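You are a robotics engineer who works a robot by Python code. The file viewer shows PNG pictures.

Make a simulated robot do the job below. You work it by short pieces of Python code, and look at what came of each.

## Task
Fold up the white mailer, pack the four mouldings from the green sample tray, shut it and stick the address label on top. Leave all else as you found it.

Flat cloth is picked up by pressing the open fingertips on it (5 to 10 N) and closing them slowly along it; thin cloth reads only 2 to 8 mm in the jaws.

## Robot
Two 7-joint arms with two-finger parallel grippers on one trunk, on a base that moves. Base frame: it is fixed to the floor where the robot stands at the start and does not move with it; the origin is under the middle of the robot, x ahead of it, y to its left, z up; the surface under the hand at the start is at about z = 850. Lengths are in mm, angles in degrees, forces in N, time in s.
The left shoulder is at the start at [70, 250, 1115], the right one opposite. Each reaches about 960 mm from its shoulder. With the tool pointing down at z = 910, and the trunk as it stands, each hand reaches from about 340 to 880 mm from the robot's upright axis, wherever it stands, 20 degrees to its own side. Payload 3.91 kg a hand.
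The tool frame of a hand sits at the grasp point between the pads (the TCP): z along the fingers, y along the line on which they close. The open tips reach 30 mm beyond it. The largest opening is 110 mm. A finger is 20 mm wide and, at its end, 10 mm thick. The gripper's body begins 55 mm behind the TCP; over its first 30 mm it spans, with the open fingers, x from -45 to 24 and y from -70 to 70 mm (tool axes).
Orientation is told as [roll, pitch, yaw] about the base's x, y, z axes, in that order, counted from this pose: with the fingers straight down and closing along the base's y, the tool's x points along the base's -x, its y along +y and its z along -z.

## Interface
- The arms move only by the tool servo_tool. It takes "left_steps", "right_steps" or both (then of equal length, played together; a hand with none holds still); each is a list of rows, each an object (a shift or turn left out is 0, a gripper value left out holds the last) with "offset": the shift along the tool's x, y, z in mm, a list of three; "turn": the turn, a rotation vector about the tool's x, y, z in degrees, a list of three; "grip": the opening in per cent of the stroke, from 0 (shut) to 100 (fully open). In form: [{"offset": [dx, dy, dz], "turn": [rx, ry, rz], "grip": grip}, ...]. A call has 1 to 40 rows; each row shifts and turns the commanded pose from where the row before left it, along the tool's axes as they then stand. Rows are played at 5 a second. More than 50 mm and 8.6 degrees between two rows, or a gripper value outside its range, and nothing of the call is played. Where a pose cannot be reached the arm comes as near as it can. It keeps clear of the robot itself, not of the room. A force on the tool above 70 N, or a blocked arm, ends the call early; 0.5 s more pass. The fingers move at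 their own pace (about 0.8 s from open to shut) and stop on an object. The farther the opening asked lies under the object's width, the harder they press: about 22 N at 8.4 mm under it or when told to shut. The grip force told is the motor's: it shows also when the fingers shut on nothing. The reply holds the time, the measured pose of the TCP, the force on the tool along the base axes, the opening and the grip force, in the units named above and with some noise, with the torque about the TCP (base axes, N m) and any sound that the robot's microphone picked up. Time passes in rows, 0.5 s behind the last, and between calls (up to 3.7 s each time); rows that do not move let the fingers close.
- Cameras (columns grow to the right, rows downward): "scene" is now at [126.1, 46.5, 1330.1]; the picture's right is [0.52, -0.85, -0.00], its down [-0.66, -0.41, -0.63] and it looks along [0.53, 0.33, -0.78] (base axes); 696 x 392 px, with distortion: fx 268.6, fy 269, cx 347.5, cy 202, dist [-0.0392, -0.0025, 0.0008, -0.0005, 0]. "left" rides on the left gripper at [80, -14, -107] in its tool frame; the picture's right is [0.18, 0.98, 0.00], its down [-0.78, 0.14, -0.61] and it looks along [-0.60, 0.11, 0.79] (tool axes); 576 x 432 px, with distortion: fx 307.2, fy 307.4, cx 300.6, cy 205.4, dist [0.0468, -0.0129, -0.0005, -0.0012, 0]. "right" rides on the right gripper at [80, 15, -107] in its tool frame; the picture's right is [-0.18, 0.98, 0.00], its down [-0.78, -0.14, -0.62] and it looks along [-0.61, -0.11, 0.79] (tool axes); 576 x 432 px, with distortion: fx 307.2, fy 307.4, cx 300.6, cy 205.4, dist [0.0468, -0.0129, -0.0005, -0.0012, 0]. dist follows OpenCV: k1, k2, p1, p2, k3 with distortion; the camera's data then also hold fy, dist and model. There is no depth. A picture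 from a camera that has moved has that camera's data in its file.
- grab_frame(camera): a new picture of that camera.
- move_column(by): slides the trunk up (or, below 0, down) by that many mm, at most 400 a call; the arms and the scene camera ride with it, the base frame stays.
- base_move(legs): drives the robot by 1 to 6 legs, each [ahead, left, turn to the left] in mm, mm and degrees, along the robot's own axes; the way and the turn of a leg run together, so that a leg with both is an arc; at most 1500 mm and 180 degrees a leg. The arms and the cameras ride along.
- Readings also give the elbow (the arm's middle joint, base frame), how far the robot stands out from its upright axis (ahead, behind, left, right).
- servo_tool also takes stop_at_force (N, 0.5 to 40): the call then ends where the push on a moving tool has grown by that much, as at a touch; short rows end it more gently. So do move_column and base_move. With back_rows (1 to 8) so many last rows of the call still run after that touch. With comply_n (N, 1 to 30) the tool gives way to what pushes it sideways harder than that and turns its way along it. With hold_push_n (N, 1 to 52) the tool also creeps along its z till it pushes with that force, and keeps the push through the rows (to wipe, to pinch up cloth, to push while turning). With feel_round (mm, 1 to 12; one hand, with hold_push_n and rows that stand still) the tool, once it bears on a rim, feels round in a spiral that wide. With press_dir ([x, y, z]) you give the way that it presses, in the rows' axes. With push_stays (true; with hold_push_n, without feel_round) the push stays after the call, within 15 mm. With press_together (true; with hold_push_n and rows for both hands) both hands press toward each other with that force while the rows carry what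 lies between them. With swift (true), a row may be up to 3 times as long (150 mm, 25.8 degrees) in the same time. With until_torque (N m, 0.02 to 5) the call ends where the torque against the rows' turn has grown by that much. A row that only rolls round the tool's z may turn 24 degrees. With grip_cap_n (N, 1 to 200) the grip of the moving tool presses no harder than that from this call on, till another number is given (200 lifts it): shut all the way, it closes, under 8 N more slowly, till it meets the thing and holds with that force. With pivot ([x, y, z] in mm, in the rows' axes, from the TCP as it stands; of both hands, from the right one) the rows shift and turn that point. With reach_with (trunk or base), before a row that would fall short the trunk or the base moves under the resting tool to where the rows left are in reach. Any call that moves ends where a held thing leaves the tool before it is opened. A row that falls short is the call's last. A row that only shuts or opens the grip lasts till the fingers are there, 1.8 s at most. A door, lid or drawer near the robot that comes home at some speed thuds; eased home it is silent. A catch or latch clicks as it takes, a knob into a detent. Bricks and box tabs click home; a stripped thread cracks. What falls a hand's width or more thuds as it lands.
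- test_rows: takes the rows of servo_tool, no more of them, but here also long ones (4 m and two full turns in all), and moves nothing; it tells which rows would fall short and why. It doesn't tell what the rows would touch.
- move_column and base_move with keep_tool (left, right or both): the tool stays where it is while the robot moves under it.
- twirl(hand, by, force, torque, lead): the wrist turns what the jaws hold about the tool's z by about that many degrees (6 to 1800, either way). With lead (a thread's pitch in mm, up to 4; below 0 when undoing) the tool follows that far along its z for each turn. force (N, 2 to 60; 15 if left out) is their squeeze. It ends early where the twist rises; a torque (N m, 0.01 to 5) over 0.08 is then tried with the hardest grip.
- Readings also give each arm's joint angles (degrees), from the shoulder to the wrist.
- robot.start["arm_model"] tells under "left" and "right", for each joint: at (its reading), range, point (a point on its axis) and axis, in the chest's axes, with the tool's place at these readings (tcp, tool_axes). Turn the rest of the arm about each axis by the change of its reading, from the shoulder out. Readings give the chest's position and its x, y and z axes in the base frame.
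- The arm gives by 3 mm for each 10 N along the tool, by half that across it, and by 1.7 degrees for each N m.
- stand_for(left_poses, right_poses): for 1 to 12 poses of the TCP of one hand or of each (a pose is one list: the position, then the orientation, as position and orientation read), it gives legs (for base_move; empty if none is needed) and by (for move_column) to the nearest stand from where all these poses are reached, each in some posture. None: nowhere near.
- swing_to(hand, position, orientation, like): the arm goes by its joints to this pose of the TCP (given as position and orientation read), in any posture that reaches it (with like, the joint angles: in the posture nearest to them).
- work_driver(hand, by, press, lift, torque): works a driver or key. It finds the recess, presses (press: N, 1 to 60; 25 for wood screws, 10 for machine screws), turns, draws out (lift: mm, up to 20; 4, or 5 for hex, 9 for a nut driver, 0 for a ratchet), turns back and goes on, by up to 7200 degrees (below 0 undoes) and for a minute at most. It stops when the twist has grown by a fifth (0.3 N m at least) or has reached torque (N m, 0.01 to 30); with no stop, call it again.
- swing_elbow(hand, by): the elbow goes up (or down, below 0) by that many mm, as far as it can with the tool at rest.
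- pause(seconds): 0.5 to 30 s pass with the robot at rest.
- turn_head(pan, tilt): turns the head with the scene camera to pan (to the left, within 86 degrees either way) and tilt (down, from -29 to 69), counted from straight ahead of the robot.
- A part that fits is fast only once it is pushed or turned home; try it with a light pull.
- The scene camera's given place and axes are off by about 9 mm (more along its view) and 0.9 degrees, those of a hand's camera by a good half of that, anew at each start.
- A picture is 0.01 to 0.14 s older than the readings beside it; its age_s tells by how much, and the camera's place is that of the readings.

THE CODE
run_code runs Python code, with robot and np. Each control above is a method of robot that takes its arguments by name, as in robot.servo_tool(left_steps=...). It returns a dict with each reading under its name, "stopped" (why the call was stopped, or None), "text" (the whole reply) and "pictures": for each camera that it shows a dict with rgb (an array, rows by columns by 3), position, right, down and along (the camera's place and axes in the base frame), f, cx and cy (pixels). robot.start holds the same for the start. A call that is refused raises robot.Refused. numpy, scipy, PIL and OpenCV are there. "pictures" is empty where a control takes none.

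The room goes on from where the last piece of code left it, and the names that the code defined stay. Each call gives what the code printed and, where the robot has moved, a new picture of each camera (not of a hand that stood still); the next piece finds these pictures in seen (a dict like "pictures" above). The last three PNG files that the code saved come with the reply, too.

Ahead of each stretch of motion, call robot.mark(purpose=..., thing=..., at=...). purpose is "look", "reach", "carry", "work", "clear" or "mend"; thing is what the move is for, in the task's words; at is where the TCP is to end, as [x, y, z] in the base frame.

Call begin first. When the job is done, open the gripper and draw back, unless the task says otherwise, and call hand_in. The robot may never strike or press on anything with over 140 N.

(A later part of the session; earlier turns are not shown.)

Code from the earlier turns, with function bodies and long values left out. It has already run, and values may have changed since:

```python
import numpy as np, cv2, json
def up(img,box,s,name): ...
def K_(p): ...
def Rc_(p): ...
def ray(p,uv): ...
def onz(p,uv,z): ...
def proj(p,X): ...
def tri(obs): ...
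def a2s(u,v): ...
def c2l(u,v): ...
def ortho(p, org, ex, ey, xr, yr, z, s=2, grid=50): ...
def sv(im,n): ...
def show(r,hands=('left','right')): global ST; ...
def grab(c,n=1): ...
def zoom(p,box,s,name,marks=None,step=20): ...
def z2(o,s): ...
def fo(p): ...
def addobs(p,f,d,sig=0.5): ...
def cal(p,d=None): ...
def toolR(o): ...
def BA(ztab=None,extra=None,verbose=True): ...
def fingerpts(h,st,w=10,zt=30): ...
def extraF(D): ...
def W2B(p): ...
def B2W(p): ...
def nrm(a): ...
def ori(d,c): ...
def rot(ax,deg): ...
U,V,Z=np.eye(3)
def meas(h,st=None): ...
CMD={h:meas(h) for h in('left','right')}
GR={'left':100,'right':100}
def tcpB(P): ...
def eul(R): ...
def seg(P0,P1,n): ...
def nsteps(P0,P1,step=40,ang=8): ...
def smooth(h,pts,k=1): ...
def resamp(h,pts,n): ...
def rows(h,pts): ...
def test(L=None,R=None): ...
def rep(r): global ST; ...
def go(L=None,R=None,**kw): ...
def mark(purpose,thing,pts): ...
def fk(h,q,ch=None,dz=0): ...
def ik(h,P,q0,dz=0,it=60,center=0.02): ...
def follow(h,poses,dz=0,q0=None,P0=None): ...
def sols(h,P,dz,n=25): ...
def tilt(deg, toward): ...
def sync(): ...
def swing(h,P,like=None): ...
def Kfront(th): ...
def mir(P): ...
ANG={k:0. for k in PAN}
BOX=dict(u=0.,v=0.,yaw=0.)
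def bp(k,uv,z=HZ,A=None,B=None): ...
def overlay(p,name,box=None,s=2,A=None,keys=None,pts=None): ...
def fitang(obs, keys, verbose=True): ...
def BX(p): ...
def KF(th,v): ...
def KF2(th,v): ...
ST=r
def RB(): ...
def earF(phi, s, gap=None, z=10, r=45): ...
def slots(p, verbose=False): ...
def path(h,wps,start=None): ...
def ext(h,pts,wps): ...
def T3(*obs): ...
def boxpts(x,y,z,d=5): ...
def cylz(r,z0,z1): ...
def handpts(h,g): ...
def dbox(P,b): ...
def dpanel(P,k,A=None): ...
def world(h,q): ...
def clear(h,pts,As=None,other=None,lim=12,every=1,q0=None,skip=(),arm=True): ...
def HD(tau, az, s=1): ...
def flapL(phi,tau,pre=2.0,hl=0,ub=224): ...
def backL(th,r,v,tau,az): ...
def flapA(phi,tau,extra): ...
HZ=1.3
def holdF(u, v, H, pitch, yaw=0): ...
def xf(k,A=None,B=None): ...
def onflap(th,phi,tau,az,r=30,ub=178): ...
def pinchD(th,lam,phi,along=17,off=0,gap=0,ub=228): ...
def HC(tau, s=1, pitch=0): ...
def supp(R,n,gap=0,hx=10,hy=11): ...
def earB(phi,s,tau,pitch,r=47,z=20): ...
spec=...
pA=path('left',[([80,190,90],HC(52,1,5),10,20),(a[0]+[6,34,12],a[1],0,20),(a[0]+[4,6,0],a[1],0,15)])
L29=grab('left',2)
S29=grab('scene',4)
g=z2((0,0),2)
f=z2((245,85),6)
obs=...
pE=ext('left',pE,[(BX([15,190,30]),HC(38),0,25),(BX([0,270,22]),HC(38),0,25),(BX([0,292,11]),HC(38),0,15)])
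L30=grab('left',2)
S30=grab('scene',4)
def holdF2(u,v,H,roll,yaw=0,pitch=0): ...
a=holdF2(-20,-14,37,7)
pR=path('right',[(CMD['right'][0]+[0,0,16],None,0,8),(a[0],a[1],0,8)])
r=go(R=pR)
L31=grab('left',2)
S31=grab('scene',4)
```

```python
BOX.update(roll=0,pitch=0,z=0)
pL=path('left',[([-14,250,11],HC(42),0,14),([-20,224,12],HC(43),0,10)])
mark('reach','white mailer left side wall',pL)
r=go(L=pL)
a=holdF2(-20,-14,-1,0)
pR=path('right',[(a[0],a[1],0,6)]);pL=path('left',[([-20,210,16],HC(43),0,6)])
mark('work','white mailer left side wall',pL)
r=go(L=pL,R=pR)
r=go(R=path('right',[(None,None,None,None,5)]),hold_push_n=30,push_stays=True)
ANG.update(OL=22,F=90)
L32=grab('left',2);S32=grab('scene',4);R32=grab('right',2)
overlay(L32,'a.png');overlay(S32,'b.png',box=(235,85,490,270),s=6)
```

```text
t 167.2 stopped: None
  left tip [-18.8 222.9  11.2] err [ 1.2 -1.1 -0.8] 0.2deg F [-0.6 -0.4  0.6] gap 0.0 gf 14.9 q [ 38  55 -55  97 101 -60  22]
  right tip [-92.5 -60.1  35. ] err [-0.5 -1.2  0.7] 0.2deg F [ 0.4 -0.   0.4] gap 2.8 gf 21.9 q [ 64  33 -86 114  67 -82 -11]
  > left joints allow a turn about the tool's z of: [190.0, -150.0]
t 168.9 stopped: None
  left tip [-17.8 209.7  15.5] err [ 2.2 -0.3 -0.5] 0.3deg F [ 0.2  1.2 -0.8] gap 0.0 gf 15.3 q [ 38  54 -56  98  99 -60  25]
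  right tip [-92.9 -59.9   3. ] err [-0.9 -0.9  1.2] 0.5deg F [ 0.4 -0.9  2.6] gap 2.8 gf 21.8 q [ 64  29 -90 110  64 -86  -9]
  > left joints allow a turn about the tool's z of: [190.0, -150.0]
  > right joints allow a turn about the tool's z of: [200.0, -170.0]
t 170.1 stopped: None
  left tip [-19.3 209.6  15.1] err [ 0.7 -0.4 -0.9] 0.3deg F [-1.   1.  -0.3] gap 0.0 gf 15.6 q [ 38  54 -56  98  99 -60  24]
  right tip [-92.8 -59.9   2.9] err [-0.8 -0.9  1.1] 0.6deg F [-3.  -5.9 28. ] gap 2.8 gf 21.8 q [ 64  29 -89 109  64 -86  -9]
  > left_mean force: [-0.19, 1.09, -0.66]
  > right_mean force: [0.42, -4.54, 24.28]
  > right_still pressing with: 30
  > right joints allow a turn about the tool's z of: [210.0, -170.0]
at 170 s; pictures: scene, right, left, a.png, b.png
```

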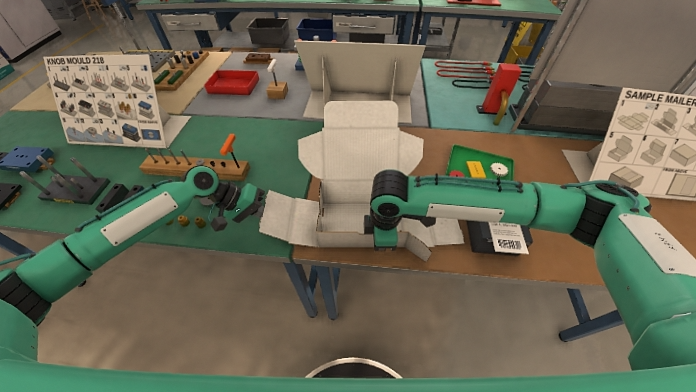

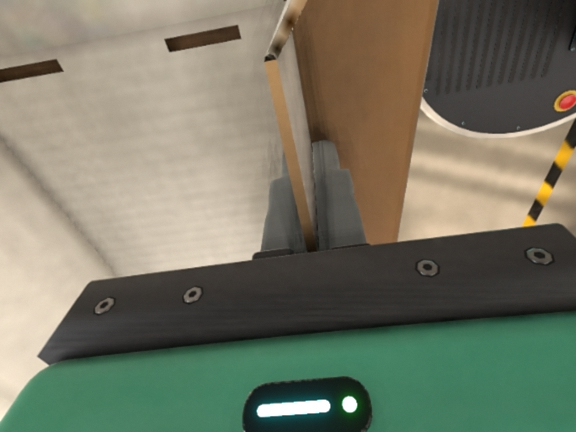

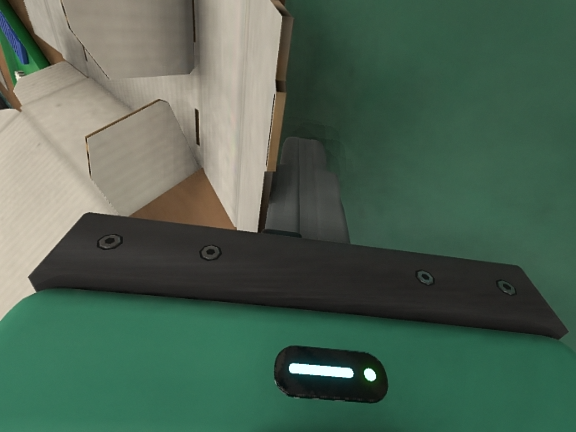

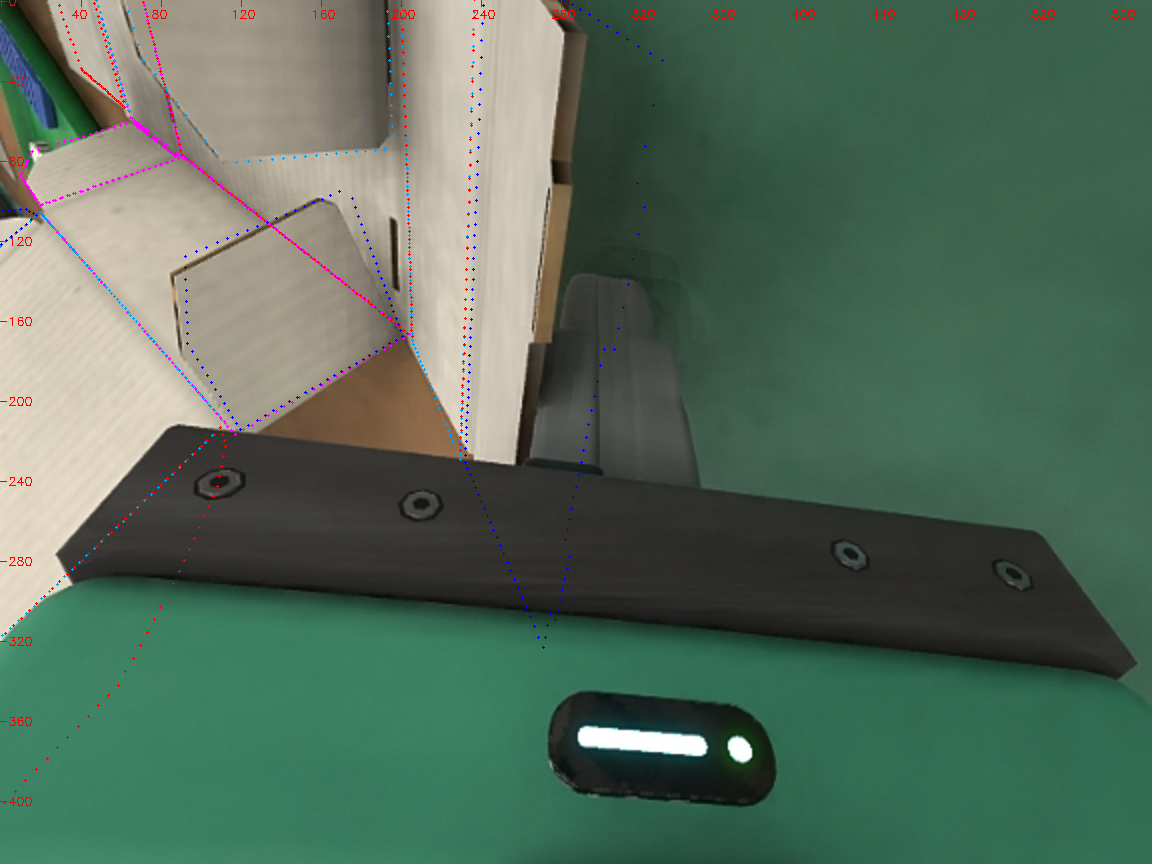

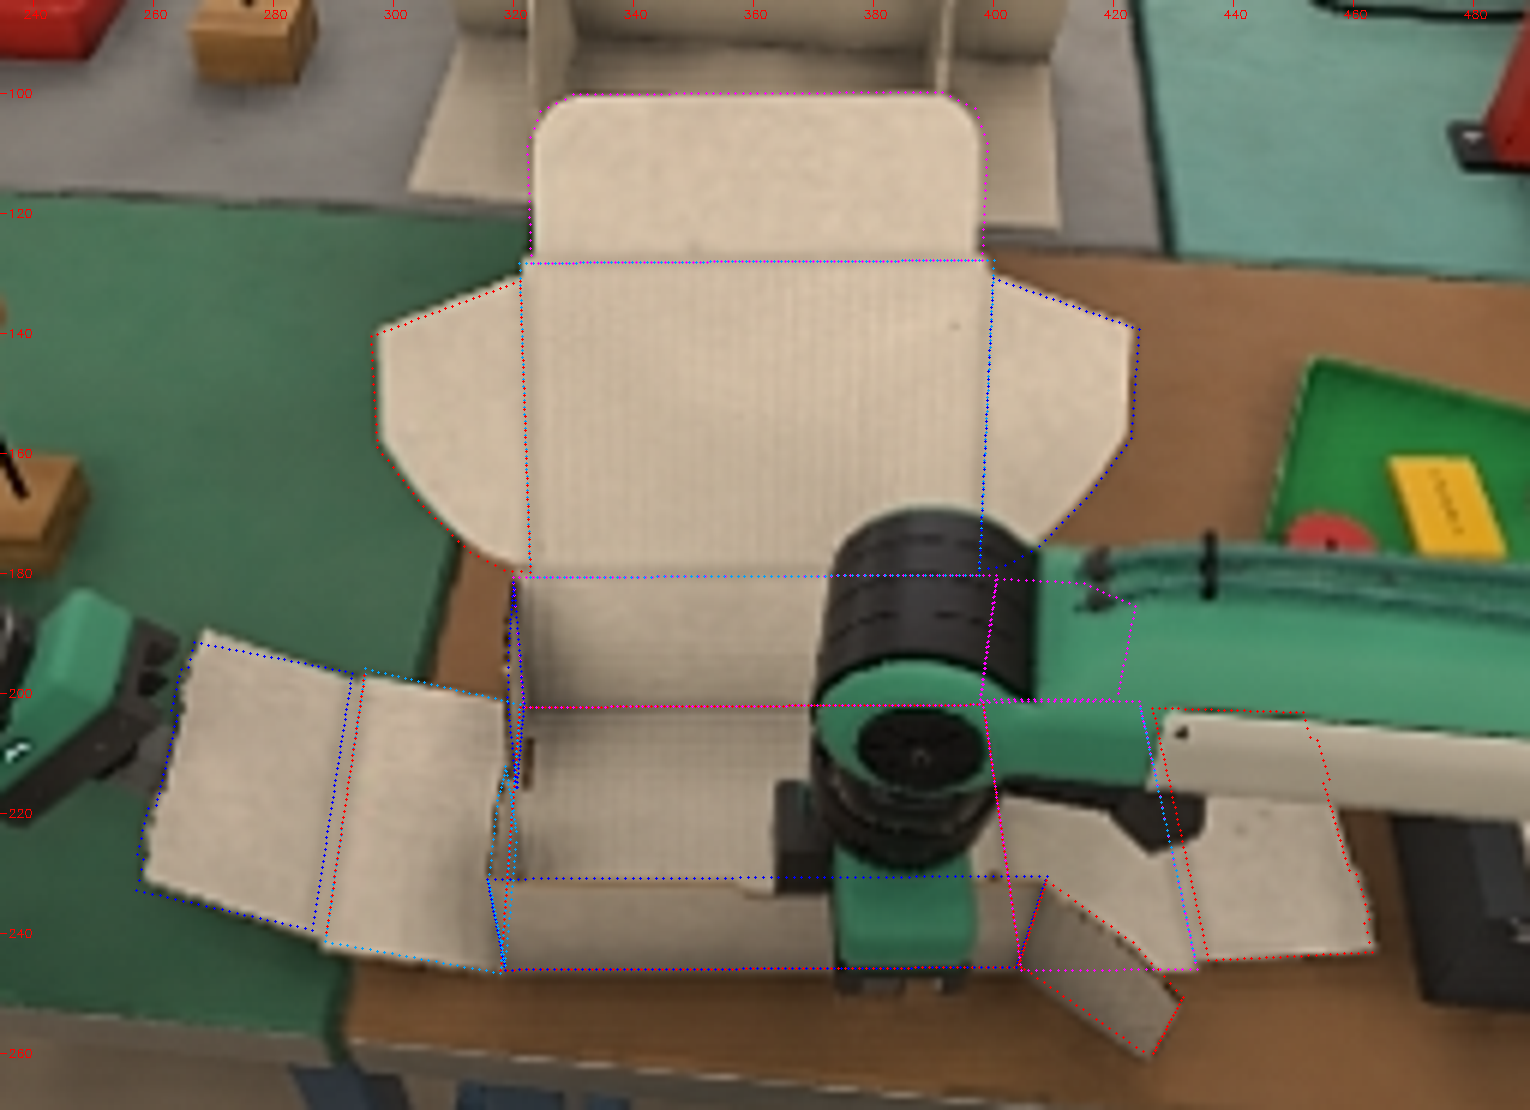

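```python
g=z2((0,0),2);f=z2((235,85),6)
obs=[(L32,'base',(52.5,107.2),g(396,290),2.6),(L32,'base',(23,107.2),g(393,218),2.6),(L32,'eBL',(129,178),g(171,273),1.3),(L32,'eBL',(76,177),g(325,199),1.3),(L32,'eBL',(144.5,111.5),g(247,432),0),(S32,'IR',(-65.7,-268.6),f(1375,951),2.6),(S32,'lid',(286.5,103),f(524,258),2.6),(S32,'lid',(286.5,-103),f(990,260),2.6)]+[x[:4]+(2.6,) for x in slots(R32)]
fitang(obs,['u','v','yaw','B','lid','eBL'])
def side(al,be,tau,r,gap=0,s=1,ub=0):
    n_='L' if s>0 else 'R';A=dict(ANG);A.update({'O'+n_:al,'S'+n_:be/2,'I'+n_:be/2})
    R=HC(tau,s);Rk,t=xf('I'+n_,A);n=-Rk[:,2];yo=R[:,1]*np.sign(R[:,1]@(s*RB()@V))
    if al+be<90-tau: # edge of the wall on the back of the finger
        E=bp('I'+n_,(ub,s*268.6),0,A);c=E+(73-r)*R[:,2]+(14 if 73-r>30 else 10)*yo;return (c,R,0)
    P=bp('I'+n_,(ub,s*(195.5+r)),0,A);cI=P-5*yo*np.sign(-n@yo)
    if gap is None:
        pad=cI+5*yo;gap=((BX([ub,s*114.8,0])-pad)@(s*RB()@V))/(yo@(s*RB()@V))
    return (cI+(5+gap/2)*yo,R,max(gap,0)/1.1)
sp=[(25,12,43,25,0),(31,12,43,30,0),(38,12,42,35,0),(46,12,41,38,0),(54,12,40,41,0),(62,12,39,43,0),(70,12,38,45,5),(77,12,38,45,12),(84,12,38,45,20),(90,14,38,45,28),(90.5,27,38,45,38),(90.5,40,38,45,47),(90.5,53,37,45,54),(90.5,66,35,45,57),(90.5,78,32,45,None),(90.5,90,28,45,None)]
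pS=[side(*x) for x in sp]
clear('left',pS,As=[dict(OL=x[0],SL=x[1]/2,IL=x[1]/2) for x in sp]);print([round(q[2]*1.1) for q in pS]);test(L=pS);
```

```text
{'u': -19.6, 'v': -14.5, 'yaw': 0.2, 'B': 70.6, 'lid': -18.6, 'eBL': 93.9} [ 1.5  0.3  1.4  1.3  0.2 -0.7  1.1 -1.6  0.7  4.  -0.1 -0.5 -0.4  0.  -0.3 -1.   1.  -2.5]
0 [-20. 210.  35.] q[ 39  54 -55  99 100 -62  26] m45 e0 fing-IL 1
1 [-20. 204.  52.] q[ 41  55 -55 101 100 -63  29] m43 e0 fing-IL 1
2 [-20. 194.  72.] q[ 43  54 -55 103  98 -64  33] m41 e0 fing-IL 1
3 [-20. 184.  86.] q[ 45  54 -55 104  97 -65  36] m40 e0 fing-IL 2
4 [-20. 172.  99.] q[ 47  53 -56 106  95 -66  40] m38 e0 fing-IL 2
5 [-20. 158. 109.] q[ 48  51 -57 107  94 -67  43] m37 e0 fing-IL 2
6 [-20. 144. 116.] q[ 50  50 -57 107  92 -68  46] m37 e0 fing-IL 2
7 [-20. 131. 117.] q[ 50  48 -58 107  91 -68  48] m37 e0 fing-IL 2
8 [-20. 119. 116.] q[ 51  47 -59 107  90 -68  49] m37 e0 fing-IL 2
9 [-20. 107. 113.] q[ 51  45 -59 107  88 -68  50] m37 e0 fing-IL 2
10 [-20. 100. 106.] q[ 51  44 -60 107  87 -67  51] m37 e0 fing-IL 2
11 [-20.  94.  98.] q[ 50  44 -60 106  87 -67  51] m38 e0 fing-IL 1
12 [-20.  81.  95.] q[ 51  42 -61 106  85 -67  53] m38 e0 fing-IL 1
13 [-20.  77.  86.] q[ 51  41 -63 106  83 -68  54] m38 e0 fing-OL 3, fing-IL 1
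14 [-20.  75.  77.] q[ 52  40 -64 105  80 -70  56] m39 e0 fing-OL 2, fing-IL 1
15 [-20.  74.  69.] q[ 54  38 -66 105  78 -72  58] m39 e0 fing-OL 2, fing-IL 1
[0, 0, 0, 0, 0, 0, 5, 12, 20, 28, 38, 47, 54, 57, 59, 59]
16 every row is in reach
at 170 s; pictures: scene
```

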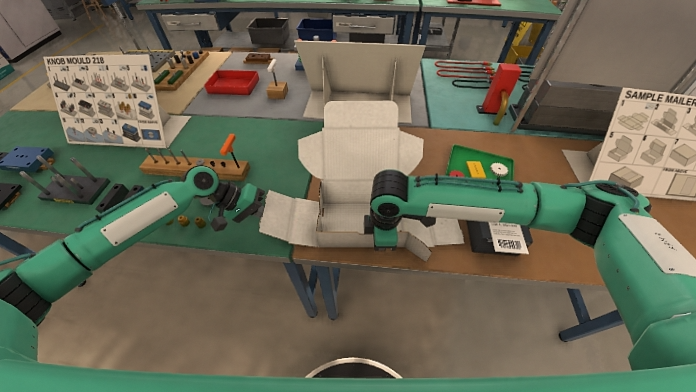

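```python
mark('work','white mailer left side wall',pS)
r=go(L=pS[:14])
ANG.update(OL=90,SL=33,IL=33)
L33=grab('left',2);S33=grab('scene',4);R33=grab('right',2)
overlay(L33,'a.png');overlay(S33,'b.png',box=(280,150,400,260),s=10);overlay(R33,'c.png')
```

```text
t 173.2 stopped: None
  left tip [-20.9  78.9  87.5] err [-1.   1.7  1.9] 0.4deg F [-0.8  1.8  3.8] gap 56.6 gf 0.0 q [ 51  41 -62 107  83 -68  55]
  right tip [-92.7 -59.8   2.9] err [0.  0.1 0. ] 0.0deg F [-2.1 -5.7 29.6] gap 2.8 gf 22.4 q [ 64  29 -89 109  64 -86  -9]
  > right_still pressing with: 30
  > left joints allow a turn about the tool's z of: [220.0, -120.0]
at 173 s; pictures: scene, left, a.png, b.png, c.png
```

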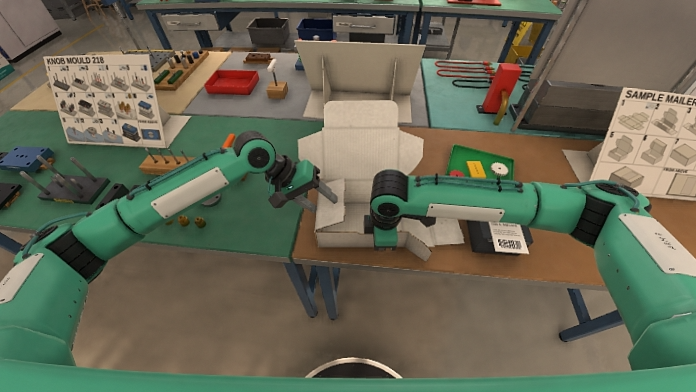

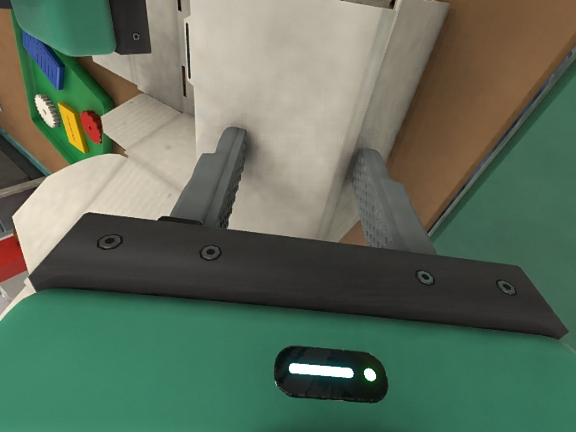

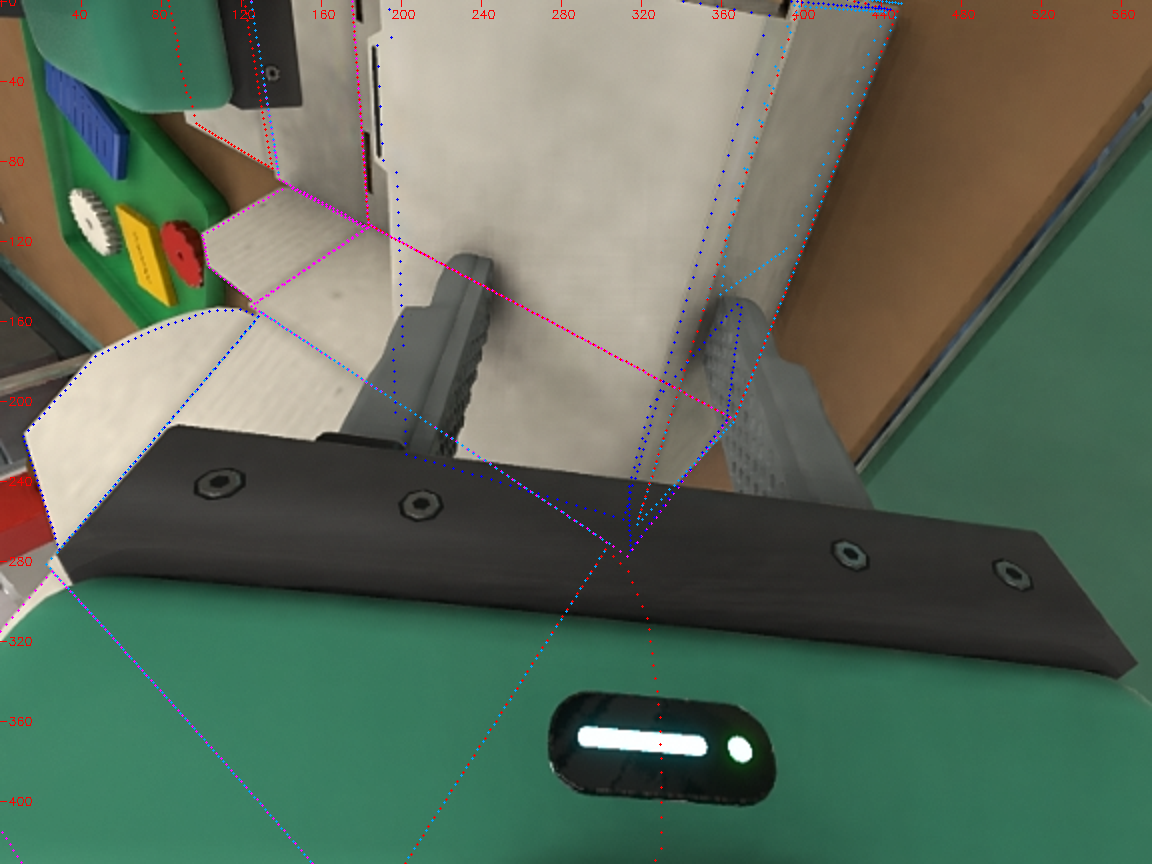

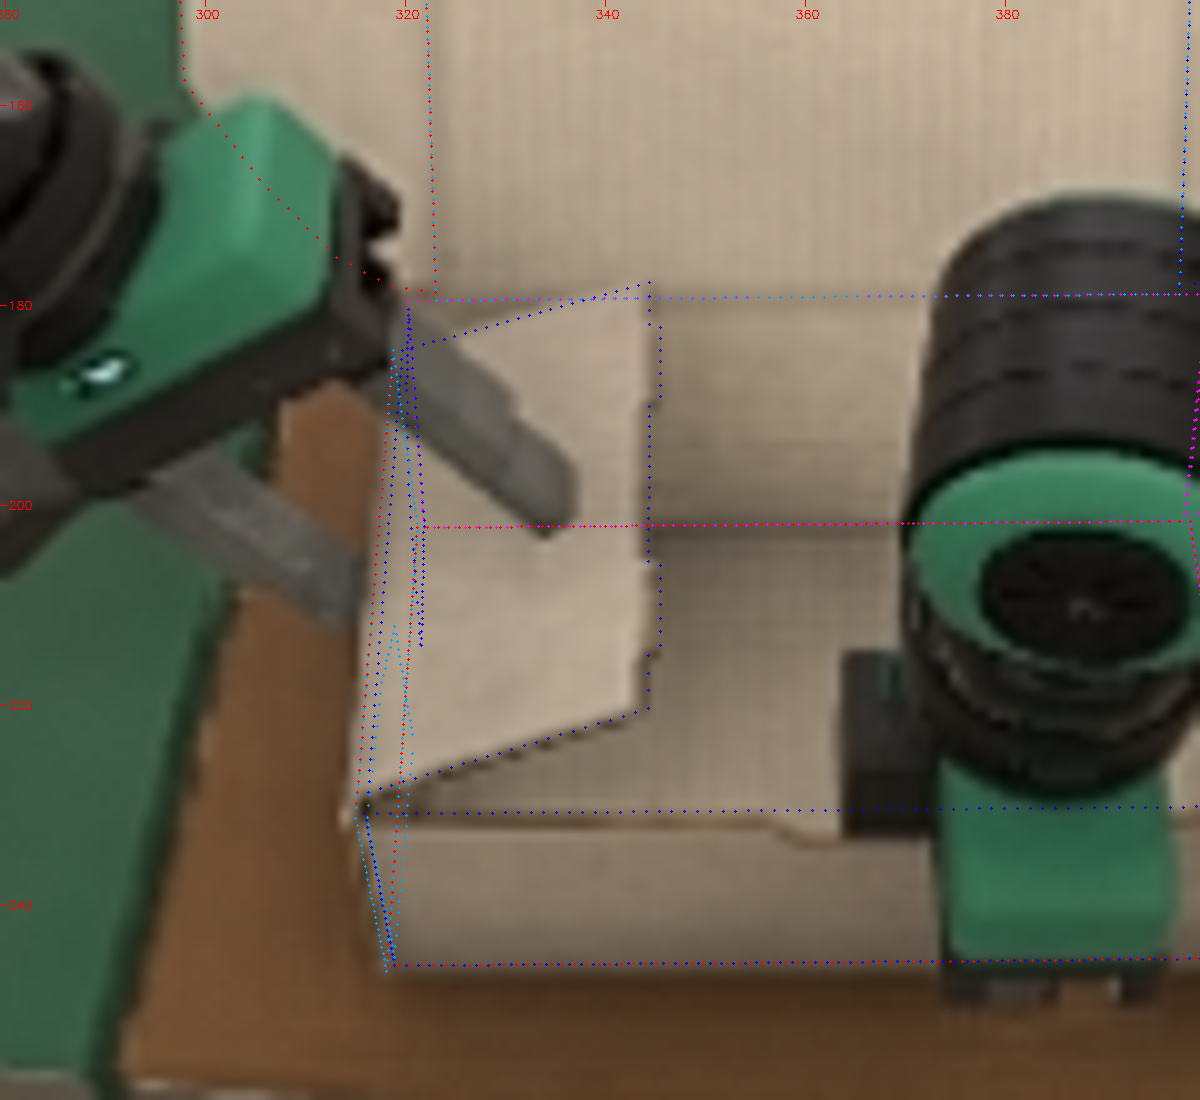

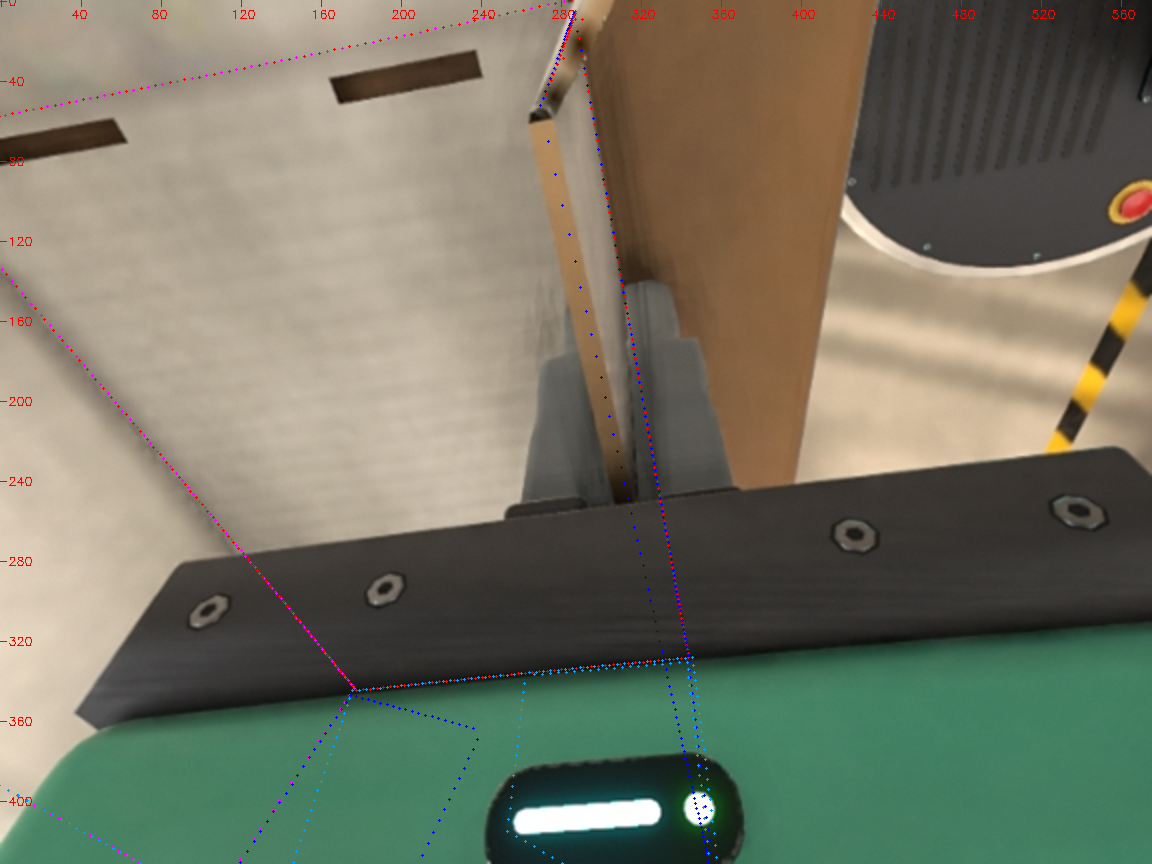

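```python
sp=[(90.5,78,32,45,None),(90.5,90,28,45,None),(90.5,103,24,45,None),(90.5,116,19,46,None),(90.5,129,14,47,None),(90.5,141,10,49,None)]
pS=[side(*x) for x in sp]
clear('left',pS,As=[dict(OL=x[0],SL=x[1]/2,IL=x[1]/2) for x in sp],every=2)
r=go(L=pS,stop_at_force=14)
ANG.update(OL=90,SL=70,IL=70,B=82)
L34=grab('left',2);S34=grab('scene',4)
overlay(L34,'a.png');overlay(S34,'b.png',box=(280,150,400,260),s=10)
```

```text
0 [-20.  75.  77.] q[ 52  40 -64 106  80 -70  56] m38 e0 fing-OL 2, fing-IL 1
2 [-20.  75.  61.] q[ 55  37 -68 105  75 -75  60] m39 e0 fing-OL 2, fing-IL 1
4 [-20.  78.  46.] q[ 58  34 -73 103  70 -81  65] m34 e0 fing-OL 2, fing-IL 1
5 [-20.  80.  39.] q[ 59  32 -75 102  69 -84  66] m31 e0 fing-OL 2, fing-IL 1
t 174.9 stopped: stopped in row 4 (left hand): the force on the tool changed by as much as was asked; the commanded pose now lies on the row's line, as far along as the tool got
  left tip [-19.6  75.7  70.8] err [ 0.4 -4.8 32. ] 15.1deg F [-1.6  3.7  4.7] gap 53.7 gf 4.5 q [ 55  38 -67 106  76 -75  61]
  right tip [-92.6 -59.8   2.9] err [ 0.1  0.1 -0. ] 0.1deg F [-2.1 -2.6 29.5] gap 2.8 gf 22.1 q [ 64  29 -89 109  64 -86  -9]
  > right_still pressing with: 30
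  > left joints allow a turn about the tool's z of: [230.0, -130.0]
  > stopped in row 4 (left hand): the force on the tool changed by as much as was asked; the commanded pose now lies on the row's line, as far along as the tool got
at 175 s; pictures: scene, left, a.png, b.png
```

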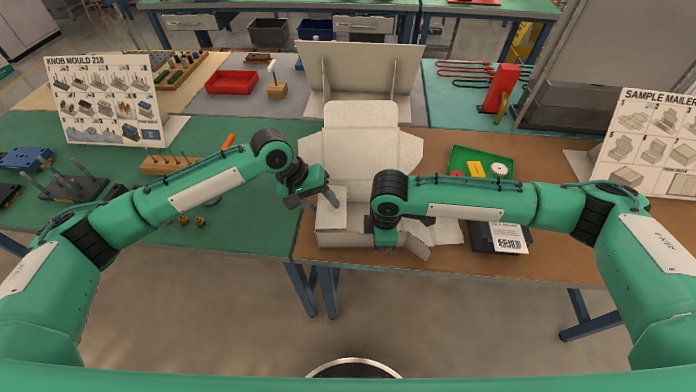

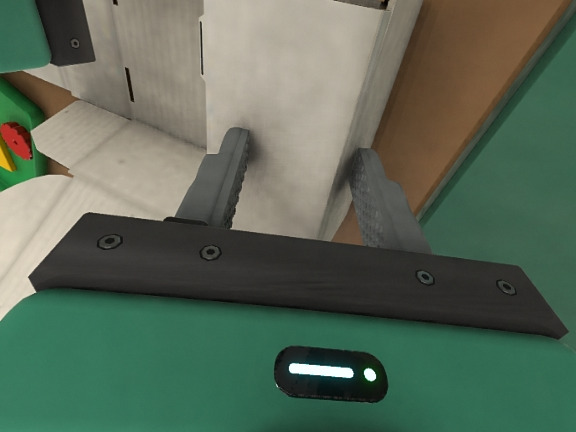

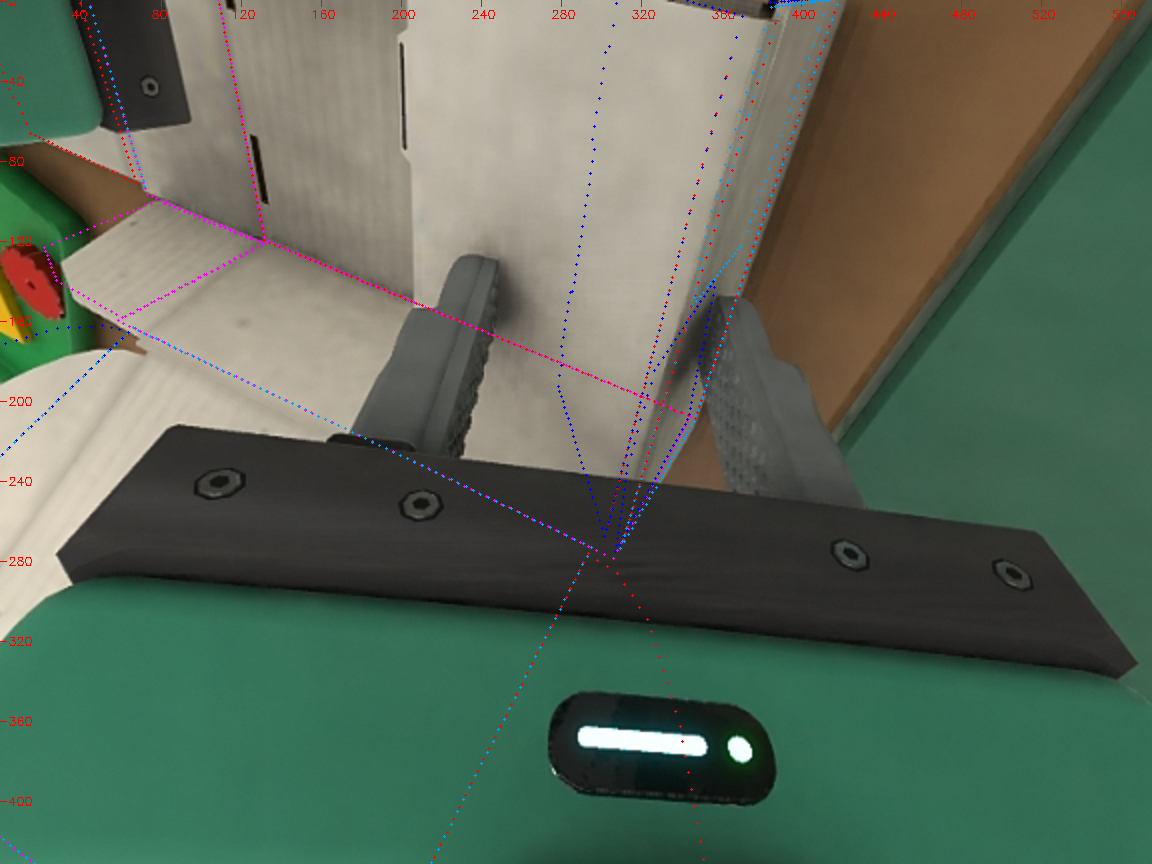

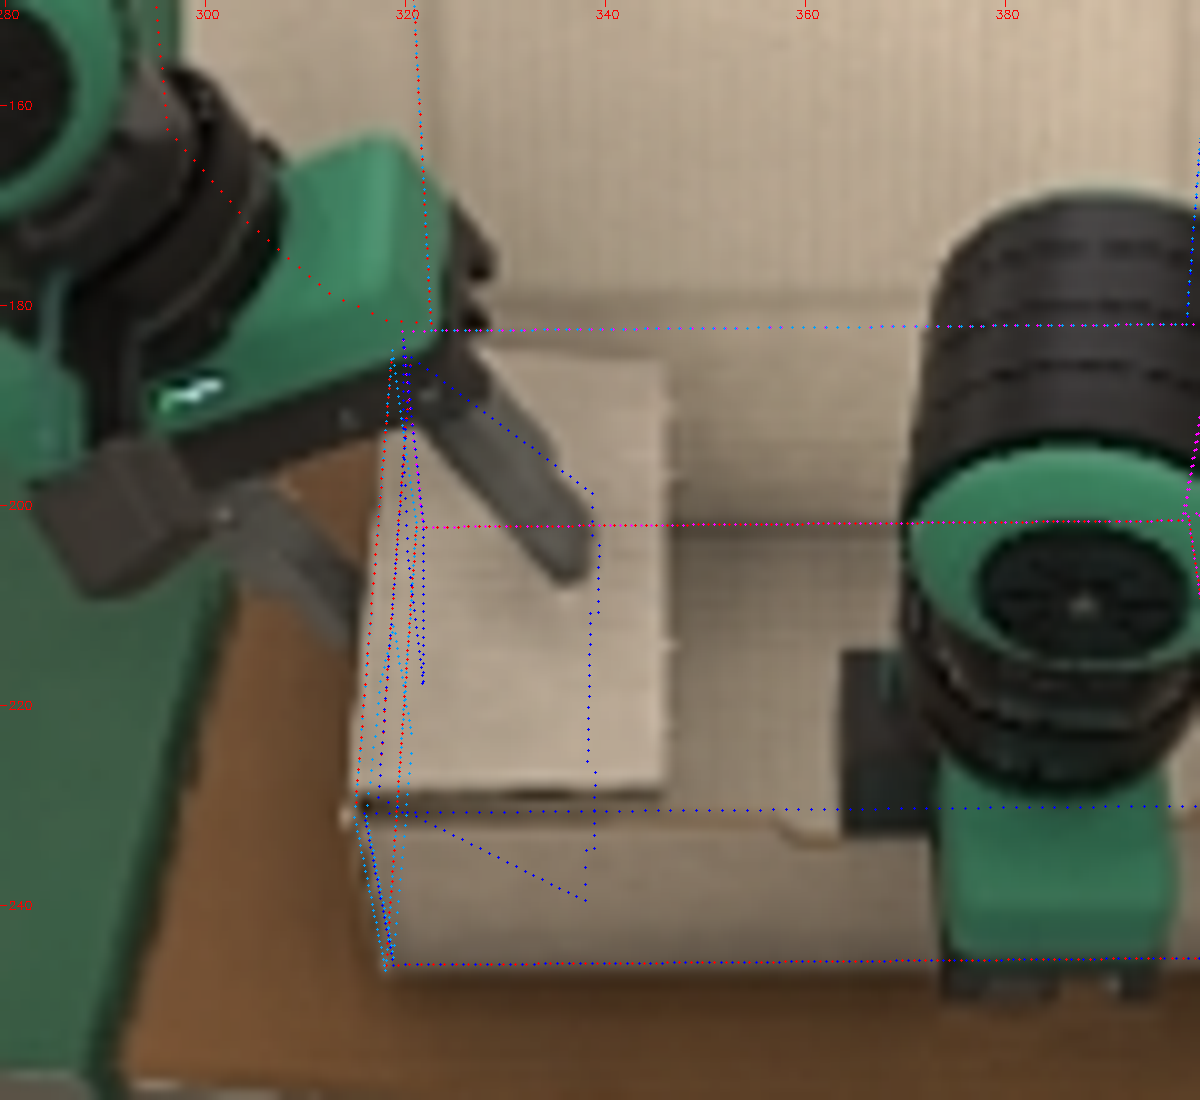

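```python
g=z2((0,0),2);f=z2((280,150),10)
ANG.update(OL=89,SL=45,IL=45,B=71)
fitang([(L34,'IL',(-24,268.6),g(412,163),0),(L34,'IL',(-51,268.6),g(408,26),0),(S34,'IL',(-65.7,268.6),f(665,790),0),(S34,'IL',(65.7,268.6),f(667,362),0),(S34,'OL',(-73.2,189.6),f(343,815),0),(L34,'IL',(-69,195.5),g(770,17),0)],['OL','SL','IL'])
overlay(L34,'a.png',box=(300,0,450,250),s=5,keys=['OL','SL','IL','F']);zoom(L34,(300,0,450,250),5,'b.png')
print(BOX, ST['left_wrist_torque'])
P=(*meas('left'),ST['left_finger_gap']/1.1);X=world('left',P)['fing'];print(dpanel(X,'OL').min(),dpanel(X,'IL').min(), P[0]+P[1][:,1]*53.7/2,P[0]-P[1][:,1]*53.7/2)
```

```text
{'OL': 90.4, 'SL': 158.4, 'IL': -73.4} [ 0.6  1.3  0.6  5.2  0.7 -0.6  0.4  0.3  0.8  0.2 -2.1  0.6]
{'u': np.float64(-19.63263003755593), 'v': np.float64(-14.52034778824635), 'yaw': np.float64(0.21097950681973393), 'z': 0, 'pitch': 0, 'roll': 0} [-0.06, 0.06, 0.02]
1.9702578427228492 6.183774669174686 [-19.6 100.   59.4] [-19.6  51.4  82.2]
at 175 s; pictures: a.png, b.png
```

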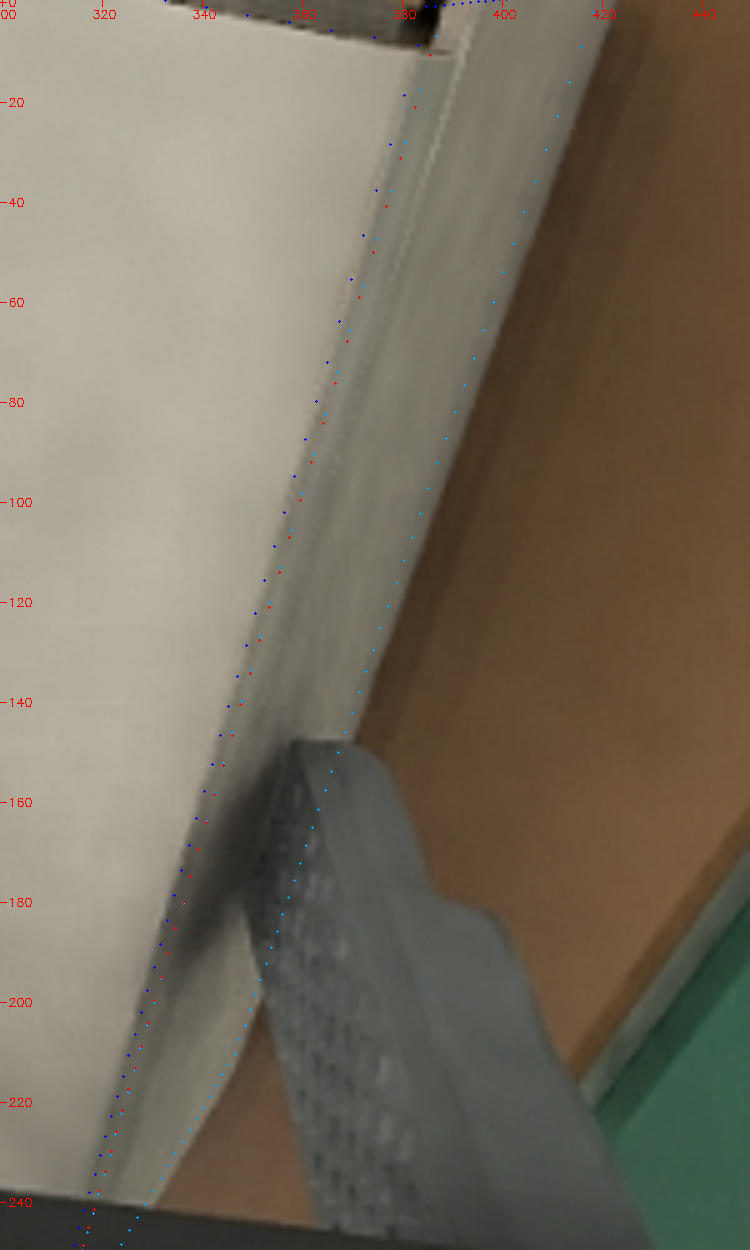

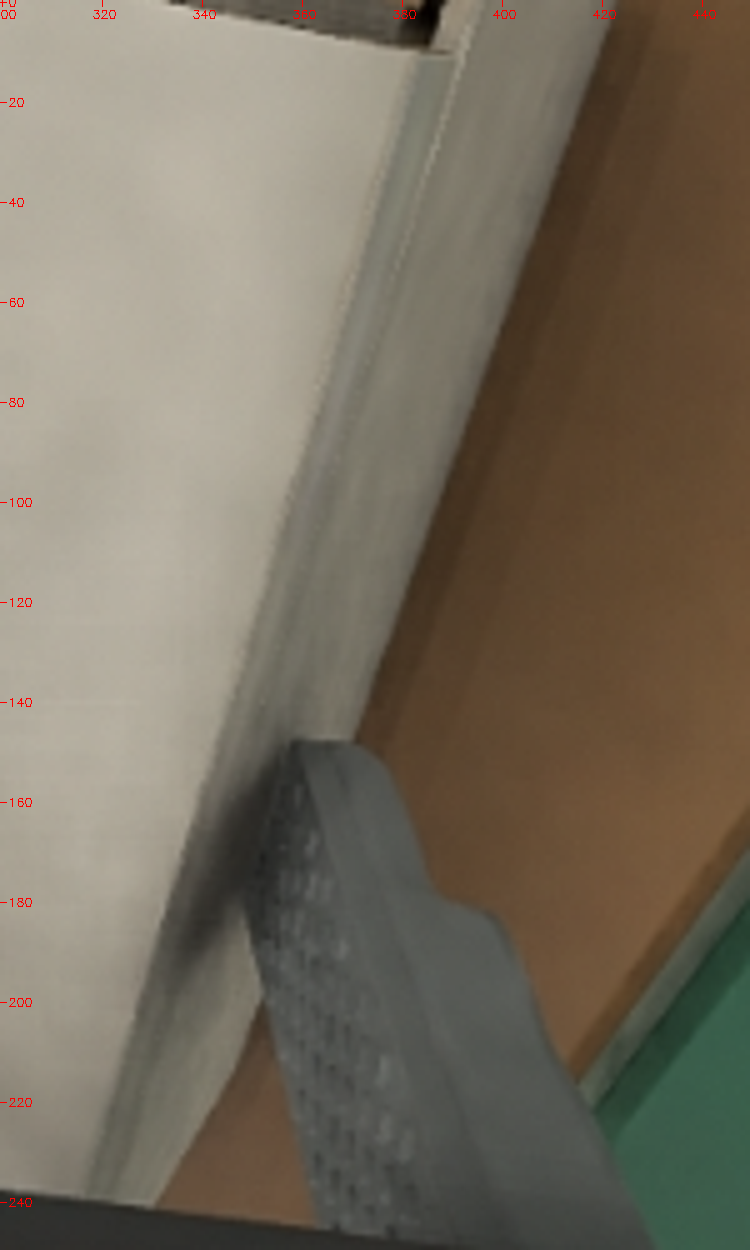

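```python
ANG.update(OL=90,SL=45,IL=45);GR['left']=53.7/1.1
def side2(al,be,tau,r,vo,s=1,ub=0):
    n_='L' if s>0 else 'R';A=dict(ANG);A.update({'O'+n_:al,'S'+n_:be/2,'I'+n_:be/2})
    R=HC(tau,s);yo=R[:,1]*np.sign(R[:,1]@(s*RB()@V))
    pad=bp('I'+n_,(ub,s*(195.5+r)),0,A)
    gap=((BX([ub,s*vo,0])-pad)@(s*RB()@V))/(yo@(s*RB()@V))
    return (pad+gap/2*yo,R,max(gap,0)/1.1)
sp=[(90,92,25,45,118.5),(89.5,100,23,45,118.5),(89.5,108,21,45,118.5),(89.5,116,19,46,118.5),(89.5,124,16,46,118.5),(89.5,132,13,47,118.5),(89.5,140,10,48,118.5)]
pS=[side2(*x) for x in sp];print([(q[0].round(),round(q[2]*1.1)) for q in pS])
r=go(L=pS,stop_at_force=14)
ANG.update(OL=90,SL=70,IL=70,B=80)
L35=grab('left',2);S35=grab('scene',4)
overlay(L35,'a.png');overlay(S35,'b.png',box=(280,150,400,260),s=10)
```

```text
[(array([-20.,  77.,  69.]), 60), (array([-20.,  77.,  64.]), 59), (array([-20.,  78.,  59.]), 57), (array([-20.,  78.,  54.]), 55), (array([-20.,  79.,  49.]), 51), (array([-20.,  81.,  45.]), 47), (array([-20.,  83.,  41.]), 43)]
t 176.2 stopped: stopped in row 4 (left hand): the force on the tool changed by as much as was asked; the commanded pose now lies on the row's line, as far along as the tool got
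  left tip [-20.2  75.1  71.2] err [-0.2 -7.6 30.6] 13.0deg F [-0.3  1.4  4.8] gap 56.0 gf 3.2 q [ 56  37 -68 105  75 -77  62]
  right tip [-92.7 -59.9   2.9] err [ 0.1  0.  -0. ] 0.3deg F [-3.4 -1.9 28.8] gap 2.8 gf 22.0 q [ 64  29 -89 109  64 -86  -9]
  > right_still pressing with: 30
  > left joints allow a turn about the tool's z of: [230.0, -130.0]
  > stopped in row 4 (left hand): the force on the tool changed by as much as was asked; the commanded pose now lies on the row's line, as far along as the tool got
at 176 s; pictures: scene, a.png, b.png
```

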